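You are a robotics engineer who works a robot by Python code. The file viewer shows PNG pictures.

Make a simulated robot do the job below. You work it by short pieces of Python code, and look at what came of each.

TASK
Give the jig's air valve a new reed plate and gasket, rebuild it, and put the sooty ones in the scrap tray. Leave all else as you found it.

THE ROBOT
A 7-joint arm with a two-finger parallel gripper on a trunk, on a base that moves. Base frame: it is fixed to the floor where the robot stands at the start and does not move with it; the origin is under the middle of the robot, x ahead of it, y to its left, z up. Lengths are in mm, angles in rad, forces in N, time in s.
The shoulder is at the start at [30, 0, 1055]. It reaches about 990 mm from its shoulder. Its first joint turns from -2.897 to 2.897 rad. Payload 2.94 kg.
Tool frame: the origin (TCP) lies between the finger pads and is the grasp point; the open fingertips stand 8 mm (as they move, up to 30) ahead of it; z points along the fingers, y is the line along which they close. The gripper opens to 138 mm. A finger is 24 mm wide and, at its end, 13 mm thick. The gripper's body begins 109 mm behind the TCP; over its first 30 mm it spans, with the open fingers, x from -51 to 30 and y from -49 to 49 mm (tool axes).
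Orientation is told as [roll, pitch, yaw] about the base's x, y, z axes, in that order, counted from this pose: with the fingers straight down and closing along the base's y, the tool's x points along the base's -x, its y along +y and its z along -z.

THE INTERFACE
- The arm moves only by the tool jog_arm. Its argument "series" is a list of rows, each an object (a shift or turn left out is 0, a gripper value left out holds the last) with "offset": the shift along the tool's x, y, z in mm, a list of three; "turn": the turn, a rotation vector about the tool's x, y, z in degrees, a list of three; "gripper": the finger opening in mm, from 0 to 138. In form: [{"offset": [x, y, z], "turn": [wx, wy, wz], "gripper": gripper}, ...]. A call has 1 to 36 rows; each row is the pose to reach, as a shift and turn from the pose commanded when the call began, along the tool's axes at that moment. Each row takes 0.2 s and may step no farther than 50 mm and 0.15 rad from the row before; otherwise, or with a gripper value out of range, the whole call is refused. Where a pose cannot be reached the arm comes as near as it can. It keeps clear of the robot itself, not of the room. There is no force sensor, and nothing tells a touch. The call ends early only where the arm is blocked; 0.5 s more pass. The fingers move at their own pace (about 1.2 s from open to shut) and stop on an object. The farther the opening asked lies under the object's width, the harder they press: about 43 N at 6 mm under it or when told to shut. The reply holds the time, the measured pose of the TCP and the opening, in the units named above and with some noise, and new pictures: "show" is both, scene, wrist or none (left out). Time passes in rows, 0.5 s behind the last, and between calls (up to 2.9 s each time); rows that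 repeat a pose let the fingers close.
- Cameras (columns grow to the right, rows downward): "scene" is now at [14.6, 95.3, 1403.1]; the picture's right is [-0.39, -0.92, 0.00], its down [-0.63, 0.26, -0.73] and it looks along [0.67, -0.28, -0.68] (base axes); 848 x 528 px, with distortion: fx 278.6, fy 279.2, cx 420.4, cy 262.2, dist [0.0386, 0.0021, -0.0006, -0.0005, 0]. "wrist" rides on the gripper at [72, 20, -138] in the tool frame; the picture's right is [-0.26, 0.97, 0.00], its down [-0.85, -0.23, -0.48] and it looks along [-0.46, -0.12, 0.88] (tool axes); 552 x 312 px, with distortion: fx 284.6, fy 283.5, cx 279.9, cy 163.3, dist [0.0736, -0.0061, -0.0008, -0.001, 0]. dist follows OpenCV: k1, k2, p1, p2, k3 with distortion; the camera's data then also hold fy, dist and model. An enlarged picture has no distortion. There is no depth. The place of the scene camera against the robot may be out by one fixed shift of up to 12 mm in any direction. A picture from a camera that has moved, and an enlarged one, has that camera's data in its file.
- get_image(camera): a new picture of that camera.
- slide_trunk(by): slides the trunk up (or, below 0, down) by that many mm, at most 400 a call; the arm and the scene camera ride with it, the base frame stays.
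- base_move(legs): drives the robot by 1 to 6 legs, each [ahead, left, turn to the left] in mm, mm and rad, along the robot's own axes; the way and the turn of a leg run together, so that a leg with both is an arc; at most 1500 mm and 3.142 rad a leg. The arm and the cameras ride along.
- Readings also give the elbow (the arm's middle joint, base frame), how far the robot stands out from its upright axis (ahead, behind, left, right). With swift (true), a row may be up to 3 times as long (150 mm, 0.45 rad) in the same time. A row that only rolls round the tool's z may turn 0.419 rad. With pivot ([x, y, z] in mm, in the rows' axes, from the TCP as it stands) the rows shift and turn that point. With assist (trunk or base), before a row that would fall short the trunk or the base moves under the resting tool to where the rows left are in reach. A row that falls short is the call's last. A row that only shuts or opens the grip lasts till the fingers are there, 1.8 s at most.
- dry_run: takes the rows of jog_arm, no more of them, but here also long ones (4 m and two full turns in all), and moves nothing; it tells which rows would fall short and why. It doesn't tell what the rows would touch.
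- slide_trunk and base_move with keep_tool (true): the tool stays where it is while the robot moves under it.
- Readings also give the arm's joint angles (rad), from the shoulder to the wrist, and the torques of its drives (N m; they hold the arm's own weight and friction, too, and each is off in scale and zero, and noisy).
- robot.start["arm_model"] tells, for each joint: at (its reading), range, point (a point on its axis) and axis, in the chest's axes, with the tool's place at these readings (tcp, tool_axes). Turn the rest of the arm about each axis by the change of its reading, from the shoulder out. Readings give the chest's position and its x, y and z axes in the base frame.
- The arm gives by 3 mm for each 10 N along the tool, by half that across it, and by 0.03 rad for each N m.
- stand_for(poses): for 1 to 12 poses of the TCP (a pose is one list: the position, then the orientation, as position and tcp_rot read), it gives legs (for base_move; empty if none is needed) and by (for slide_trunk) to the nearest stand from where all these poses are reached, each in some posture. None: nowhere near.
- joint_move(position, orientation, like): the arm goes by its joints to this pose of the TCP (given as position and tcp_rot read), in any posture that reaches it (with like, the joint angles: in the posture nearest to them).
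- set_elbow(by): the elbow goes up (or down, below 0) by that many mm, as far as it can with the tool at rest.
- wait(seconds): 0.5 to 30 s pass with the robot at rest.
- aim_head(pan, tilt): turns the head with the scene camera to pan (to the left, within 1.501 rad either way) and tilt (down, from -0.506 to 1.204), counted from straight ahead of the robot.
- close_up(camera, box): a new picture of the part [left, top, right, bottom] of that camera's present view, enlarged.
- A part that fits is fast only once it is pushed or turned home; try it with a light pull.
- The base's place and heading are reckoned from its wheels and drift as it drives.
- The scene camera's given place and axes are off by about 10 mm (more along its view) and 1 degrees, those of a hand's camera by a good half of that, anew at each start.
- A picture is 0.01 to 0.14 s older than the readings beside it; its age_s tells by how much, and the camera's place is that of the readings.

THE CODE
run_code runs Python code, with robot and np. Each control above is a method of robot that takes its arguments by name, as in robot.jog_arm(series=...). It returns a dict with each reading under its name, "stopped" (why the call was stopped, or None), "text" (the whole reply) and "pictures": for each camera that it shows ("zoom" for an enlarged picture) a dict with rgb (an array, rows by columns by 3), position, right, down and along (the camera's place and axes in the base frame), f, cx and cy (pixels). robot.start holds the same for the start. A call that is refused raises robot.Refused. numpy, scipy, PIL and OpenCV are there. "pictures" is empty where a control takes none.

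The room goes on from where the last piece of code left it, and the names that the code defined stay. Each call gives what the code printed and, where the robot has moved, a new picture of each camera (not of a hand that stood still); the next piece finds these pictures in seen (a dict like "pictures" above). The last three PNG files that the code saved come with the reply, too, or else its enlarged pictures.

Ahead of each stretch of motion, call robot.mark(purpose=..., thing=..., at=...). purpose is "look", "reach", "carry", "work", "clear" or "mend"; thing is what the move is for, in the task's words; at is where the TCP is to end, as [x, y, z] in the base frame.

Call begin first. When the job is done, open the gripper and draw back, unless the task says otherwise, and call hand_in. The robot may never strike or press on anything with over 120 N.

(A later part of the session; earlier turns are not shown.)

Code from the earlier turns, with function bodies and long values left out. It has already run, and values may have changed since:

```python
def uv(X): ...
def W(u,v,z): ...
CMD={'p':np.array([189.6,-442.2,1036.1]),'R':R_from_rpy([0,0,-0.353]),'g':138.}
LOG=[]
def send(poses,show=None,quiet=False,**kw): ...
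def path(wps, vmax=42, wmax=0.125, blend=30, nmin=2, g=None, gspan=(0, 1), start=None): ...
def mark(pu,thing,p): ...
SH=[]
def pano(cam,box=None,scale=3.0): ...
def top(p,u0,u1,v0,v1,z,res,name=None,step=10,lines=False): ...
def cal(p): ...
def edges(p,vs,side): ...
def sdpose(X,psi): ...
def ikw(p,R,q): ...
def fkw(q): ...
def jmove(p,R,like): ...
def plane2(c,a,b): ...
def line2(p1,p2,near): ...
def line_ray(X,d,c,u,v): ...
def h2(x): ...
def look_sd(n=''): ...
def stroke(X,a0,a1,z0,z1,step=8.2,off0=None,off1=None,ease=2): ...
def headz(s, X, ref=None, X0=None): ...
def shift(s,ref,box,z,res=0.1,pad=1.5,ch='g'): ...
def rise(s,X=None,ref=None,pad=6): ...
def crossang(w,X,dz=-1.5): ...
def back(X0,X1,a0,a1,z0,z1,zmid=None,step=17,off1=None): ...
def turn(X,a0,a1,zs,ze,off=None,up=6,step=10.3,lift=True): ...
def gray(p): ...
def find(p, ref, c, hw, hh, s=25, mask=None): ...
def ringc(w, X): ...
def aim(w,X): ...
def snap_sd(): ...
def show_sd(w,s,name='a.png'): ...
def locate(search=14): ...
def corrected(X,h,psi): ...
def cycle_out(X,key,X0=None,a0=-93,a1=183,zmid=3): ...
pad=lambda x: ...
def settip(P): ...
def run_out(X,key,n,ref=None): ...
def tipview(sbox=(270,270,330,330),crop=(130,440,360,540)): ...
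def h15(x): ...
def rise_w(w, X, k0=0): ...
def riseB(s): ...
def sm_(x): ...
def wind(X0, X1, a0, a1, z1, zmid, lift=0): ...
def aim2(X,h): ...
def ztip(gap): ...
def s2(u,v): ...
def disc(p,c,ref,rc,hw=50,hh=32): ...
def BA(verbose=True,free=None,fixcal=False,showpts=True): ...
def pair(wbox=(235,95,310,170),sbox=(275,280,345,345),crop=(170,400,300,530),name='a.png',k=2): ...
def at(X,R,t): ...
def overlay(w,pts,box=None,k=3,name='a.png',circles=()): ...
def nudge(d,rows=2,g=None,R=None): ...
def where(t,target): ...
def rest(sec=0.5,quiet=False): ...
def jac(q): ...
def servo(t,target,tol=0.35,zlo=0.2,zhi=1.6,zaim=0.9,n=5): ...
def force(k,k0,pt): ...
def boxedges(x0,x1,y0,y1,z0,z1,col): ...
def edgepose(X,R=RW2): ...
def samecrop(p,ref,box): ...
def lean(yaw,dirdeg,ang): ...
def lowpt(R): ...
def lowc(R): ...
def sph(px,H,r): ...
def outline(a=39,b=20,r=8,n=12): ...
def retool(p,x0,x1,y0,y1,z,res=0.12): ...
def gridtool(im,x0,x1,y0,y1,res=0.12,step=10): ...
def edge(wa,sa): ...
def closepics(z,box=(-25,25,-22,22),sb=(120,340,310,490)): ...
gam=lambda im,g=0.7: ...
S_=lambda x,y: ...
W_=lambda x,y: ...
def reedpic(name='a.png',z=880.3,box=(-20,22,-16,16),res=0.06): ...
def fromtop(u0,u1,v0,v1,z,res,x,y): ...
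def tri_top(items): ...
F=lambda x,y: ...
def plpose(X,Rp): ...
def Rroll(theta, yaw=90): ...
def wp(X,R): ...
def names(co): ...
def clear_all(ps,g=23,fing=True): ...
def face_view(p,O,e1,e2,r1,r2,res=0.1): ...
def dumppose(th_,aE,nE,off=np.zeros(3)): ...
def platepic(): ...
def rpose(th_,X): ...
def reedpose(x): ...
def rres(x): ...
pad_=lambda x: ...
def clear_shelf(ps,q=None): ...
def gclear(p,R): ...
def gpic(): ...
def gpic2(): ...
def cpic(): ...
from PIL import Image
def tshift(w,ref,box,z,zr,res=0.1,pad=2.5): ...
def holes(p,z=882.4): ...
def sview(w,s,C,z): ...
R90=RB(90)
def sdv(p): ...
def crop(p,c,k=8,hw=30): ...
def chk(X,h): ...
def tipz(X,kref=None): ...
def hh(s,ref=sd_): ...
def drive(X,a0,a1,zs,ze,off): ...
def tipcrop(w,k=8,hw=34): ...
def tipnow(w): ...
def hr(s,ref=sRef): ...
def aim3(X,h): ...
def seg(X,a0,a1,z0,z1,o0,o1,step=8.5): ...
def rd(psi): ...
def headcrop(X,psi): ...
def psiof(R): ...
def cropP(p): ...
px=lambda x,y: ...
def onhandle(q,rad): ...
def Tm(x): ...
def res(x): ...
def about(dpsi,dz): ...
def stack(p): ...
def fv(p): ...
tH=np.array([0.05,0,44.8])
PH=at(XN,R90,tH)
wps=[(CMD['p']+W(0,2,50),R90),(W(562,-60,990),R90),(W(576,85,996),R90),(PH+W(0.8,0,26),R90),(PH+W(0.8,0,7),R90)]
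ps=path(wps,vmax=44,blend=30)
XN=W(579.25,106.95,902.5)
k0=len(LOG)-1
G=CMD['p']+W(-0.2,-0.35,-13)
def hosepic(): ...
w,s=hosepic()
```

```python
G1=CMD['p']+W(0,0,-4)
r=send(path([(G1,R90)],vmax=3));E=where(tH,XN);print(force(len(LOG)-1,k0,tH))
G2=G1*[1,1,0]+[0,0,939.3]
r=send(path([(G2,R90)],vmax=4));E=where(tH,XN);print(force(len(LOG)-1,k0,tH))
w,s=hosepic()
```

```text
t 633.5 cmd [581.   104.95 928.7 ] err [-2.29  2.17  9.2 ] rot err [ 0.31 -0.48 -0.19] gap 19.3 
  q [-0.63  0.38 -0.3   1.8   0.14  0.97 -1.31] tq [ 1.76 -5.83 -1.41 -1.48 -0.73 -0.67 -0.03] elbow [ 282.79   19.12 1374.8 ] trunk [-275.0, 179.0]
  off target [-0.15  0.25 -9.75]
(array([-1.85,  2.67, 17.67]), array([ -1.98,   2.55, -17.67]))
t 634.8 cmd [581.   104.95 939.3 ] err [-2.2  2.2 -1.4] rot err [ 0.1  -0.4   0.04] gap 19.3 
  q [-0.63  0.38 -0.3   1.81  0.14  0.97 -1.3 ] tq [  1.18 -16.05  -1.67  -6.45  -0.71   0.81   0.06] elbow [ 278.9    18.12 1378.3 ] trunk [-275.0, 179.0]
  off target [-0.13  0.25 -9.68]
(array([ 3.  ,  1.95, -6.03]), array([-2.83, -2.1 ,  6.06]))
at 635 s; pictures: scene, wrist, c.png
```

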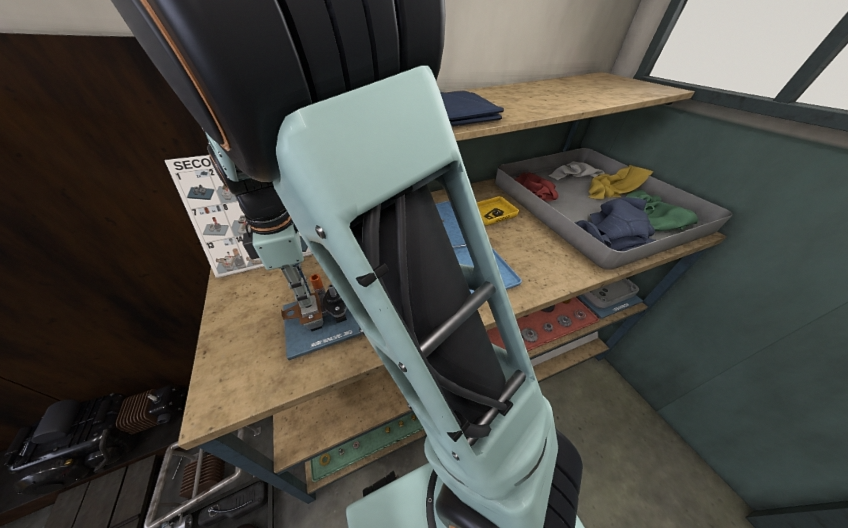

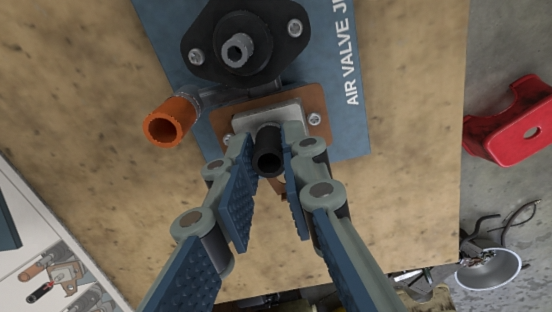

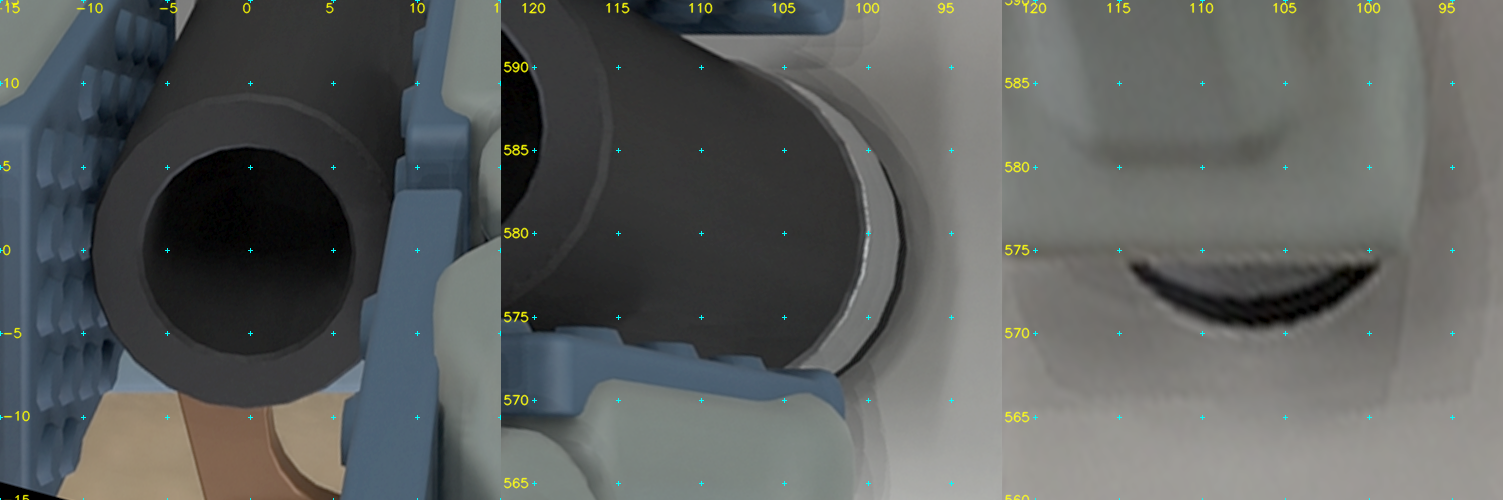

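```python
G3=CMD['p']*[1,1,0]+W(-0.8,1.0,937.2)
GE=G3+W(-35,0,125)
mark('clear','hose',GE)
ps=[(G3,R90,None),(G3,R90,45)]+path([(G3+W(0,0,60),R90),(GE,R90)],vmax=36,blend=25,start=(G3,R90))
r=send(ps)
P=locate();sF=pano('scene',[285,268,345,335],6);wE=pano('wrist',[150,20,380,200],3)
Image.fromarray(sF['rgb']).save('a.png');Image.fromarray(wE['rgb']).save('b.png')
s0=[p for p in SH if p['cam']=='scene' and p['log']<=1 and p['f']>1000];print([(p['id'],p['log'],p['rgb'].shape,round(p['f'])) for p in s0])
stack(sF)
```

```text
t 637.3 cmd [ 545.2   105.95 1062.2 ] err [-2.81 -0.9  -0.6 ] rot err [ 0.01 -0.31  0.04] gap 44.5 
  q [-0.67  0.16 -0.29  1.71  0.05  1.27 -1.2 ] tq [  0.05 -11.23  -0.36  -6.32  -0.13   0.17   0.03] elbow [ 220.67  -21.42 1406.2 ] trunk [-275.0, 179.0]
[(3, 1, (527, 848, 3), 1230), (6, 1, (527, 848, 3), 2050), (16, 0, (527, 848, 3), 1479), (17, 0, (527, 848, 3), 1134), (18, 0, (527, 848, 3), 2683)]
ref [-0.35 -0.09  0.99] bracket tab [-0.75  0.71  0.99] br. corner [-0.37  0.32  0.93] cover front R [-0.09  0.39  0.99] front L [-0.08  0.39  0.99] cover rear [-0.08  0.33  0.98] 
 (np.float64(-0.22), array([-0.54, -0.1 ,  0.99]), array([-0.35, -0.09,  0.99])) (np.float64(-5.73), array([-5.7 , -6.  ,  0.55]), array([-0.3 , -0.1 ,  0.99]))
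at 637 s; pictures: scene, wrist, a.png, b.png
```

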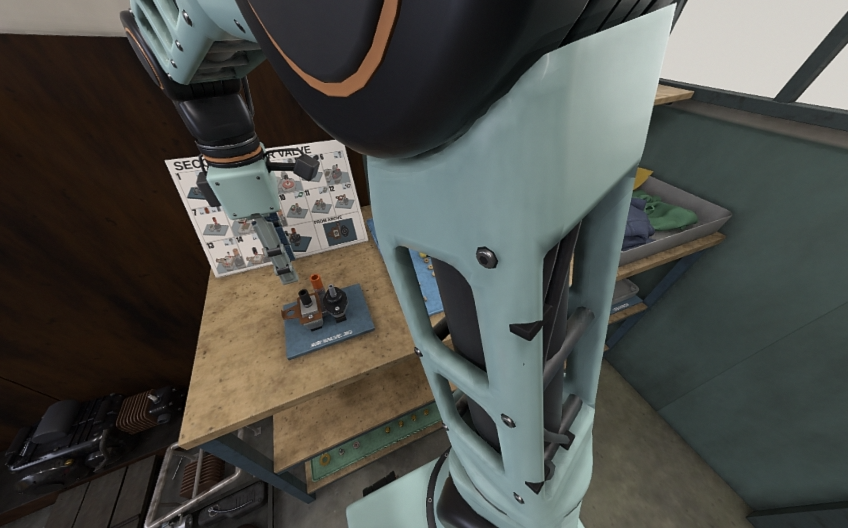

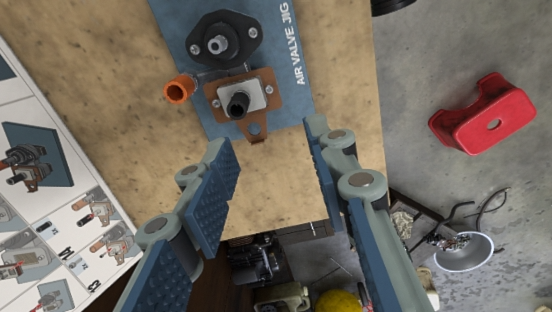

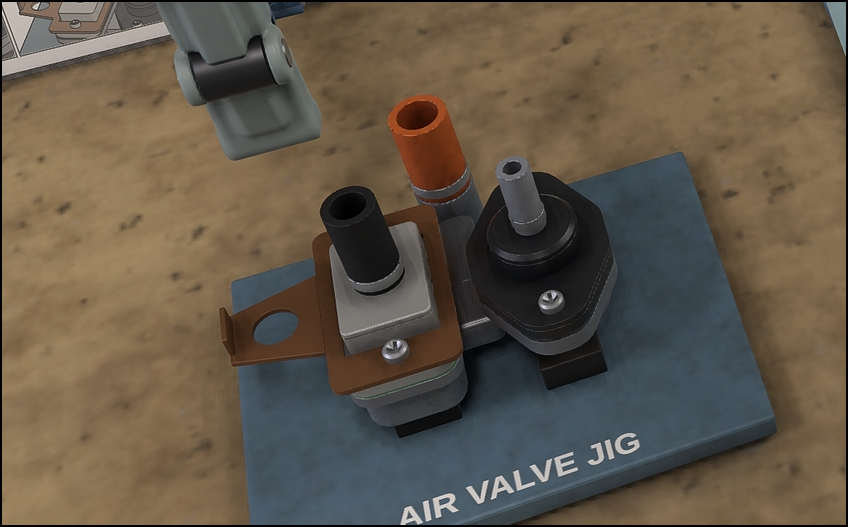

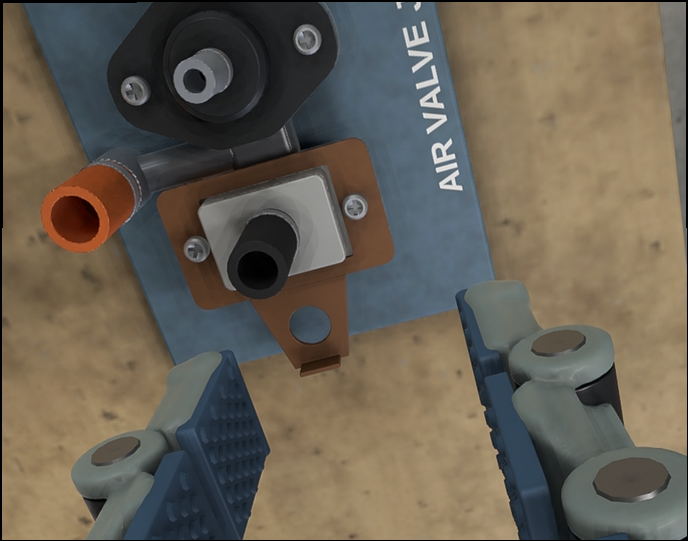

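```python
def fv(p): return gam(top(cal(p),500,690,15,175,882.5,0.25,None,20))
Image.fromarray(np.hstack([fv(SH[16]),fv(SH[3]),fv(sF)])).save('a.png')
st=robot.start['pictures']['scene']['rgb']
late=[p for p in SH if p['cam']=='scene' and p['log']>=170 and p['rgb'].shape[1]>800 and p['f']<1400]
print([(p['id'],p['log']) for p in late][-4:])
Image.fromarray(st).save('b.png')
print(shift(sF,SH[16],(575,625,100,125),900,ch='g',pad=3),shift(sF,SH[16],(544,556,44,58),886.5,ch='g'))
```

```text
[]
[-0.64  0.23  0.99] [-0.49 -0.08  0.99]
at 637 s; pictures: a.png, b.png
```

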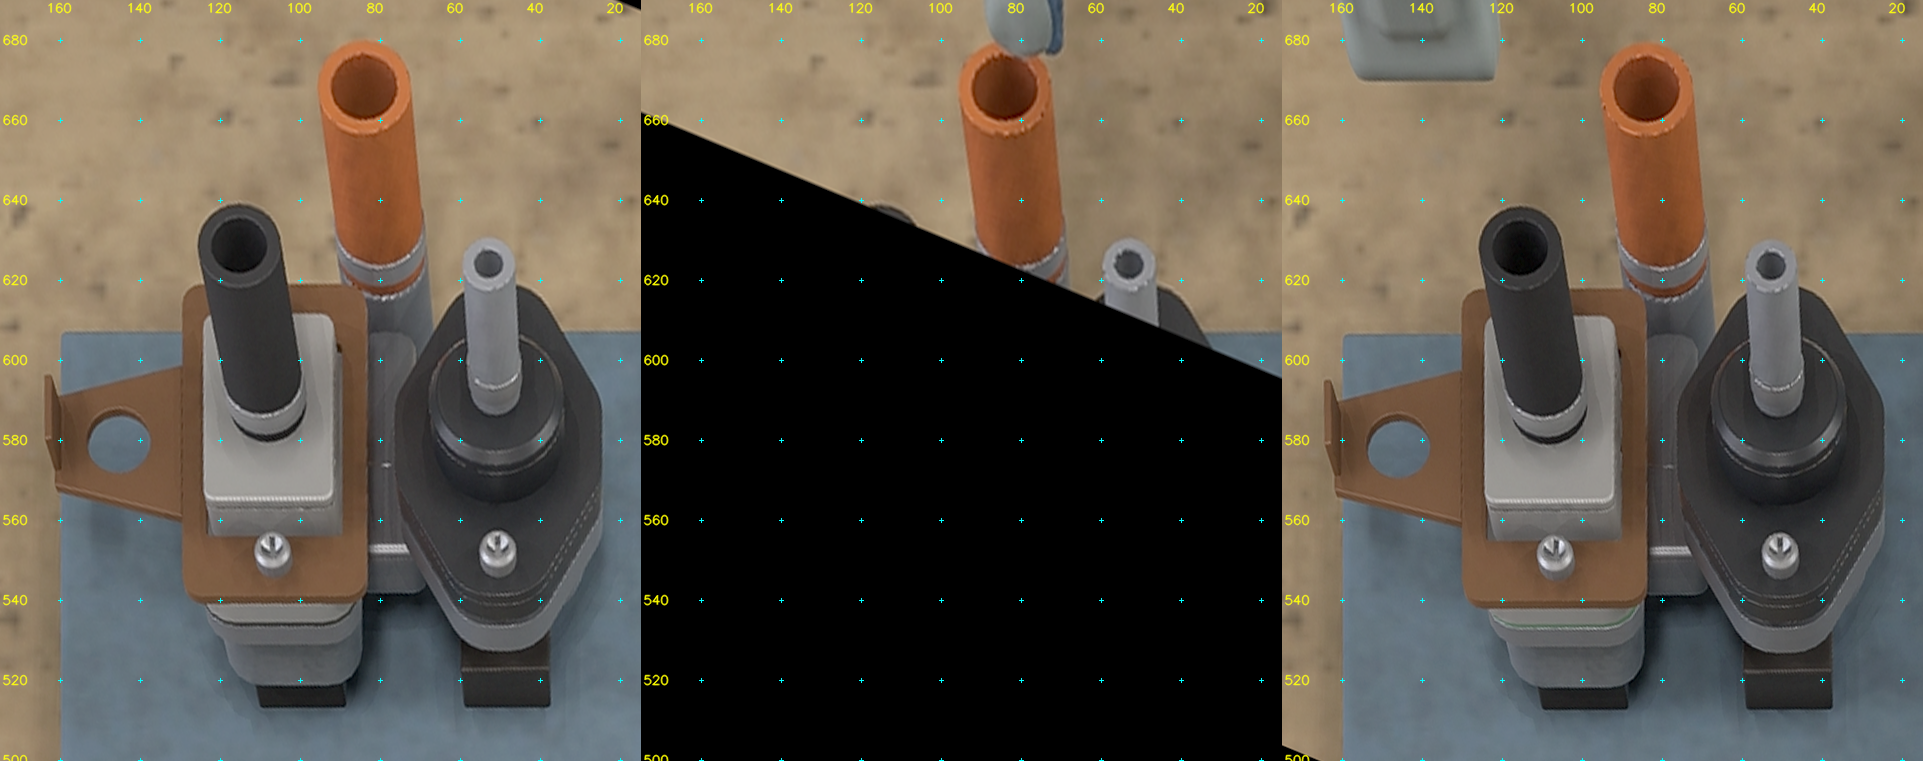

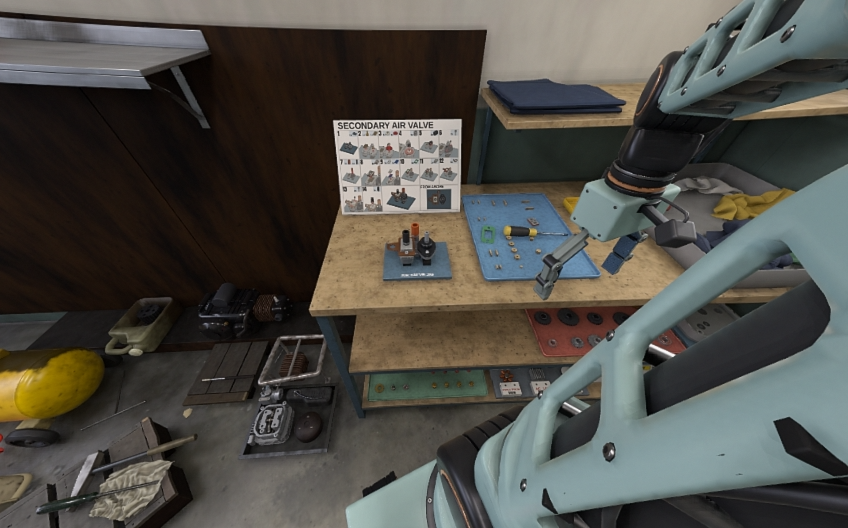

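Request:
hand_in()

```text
Handed in.
```

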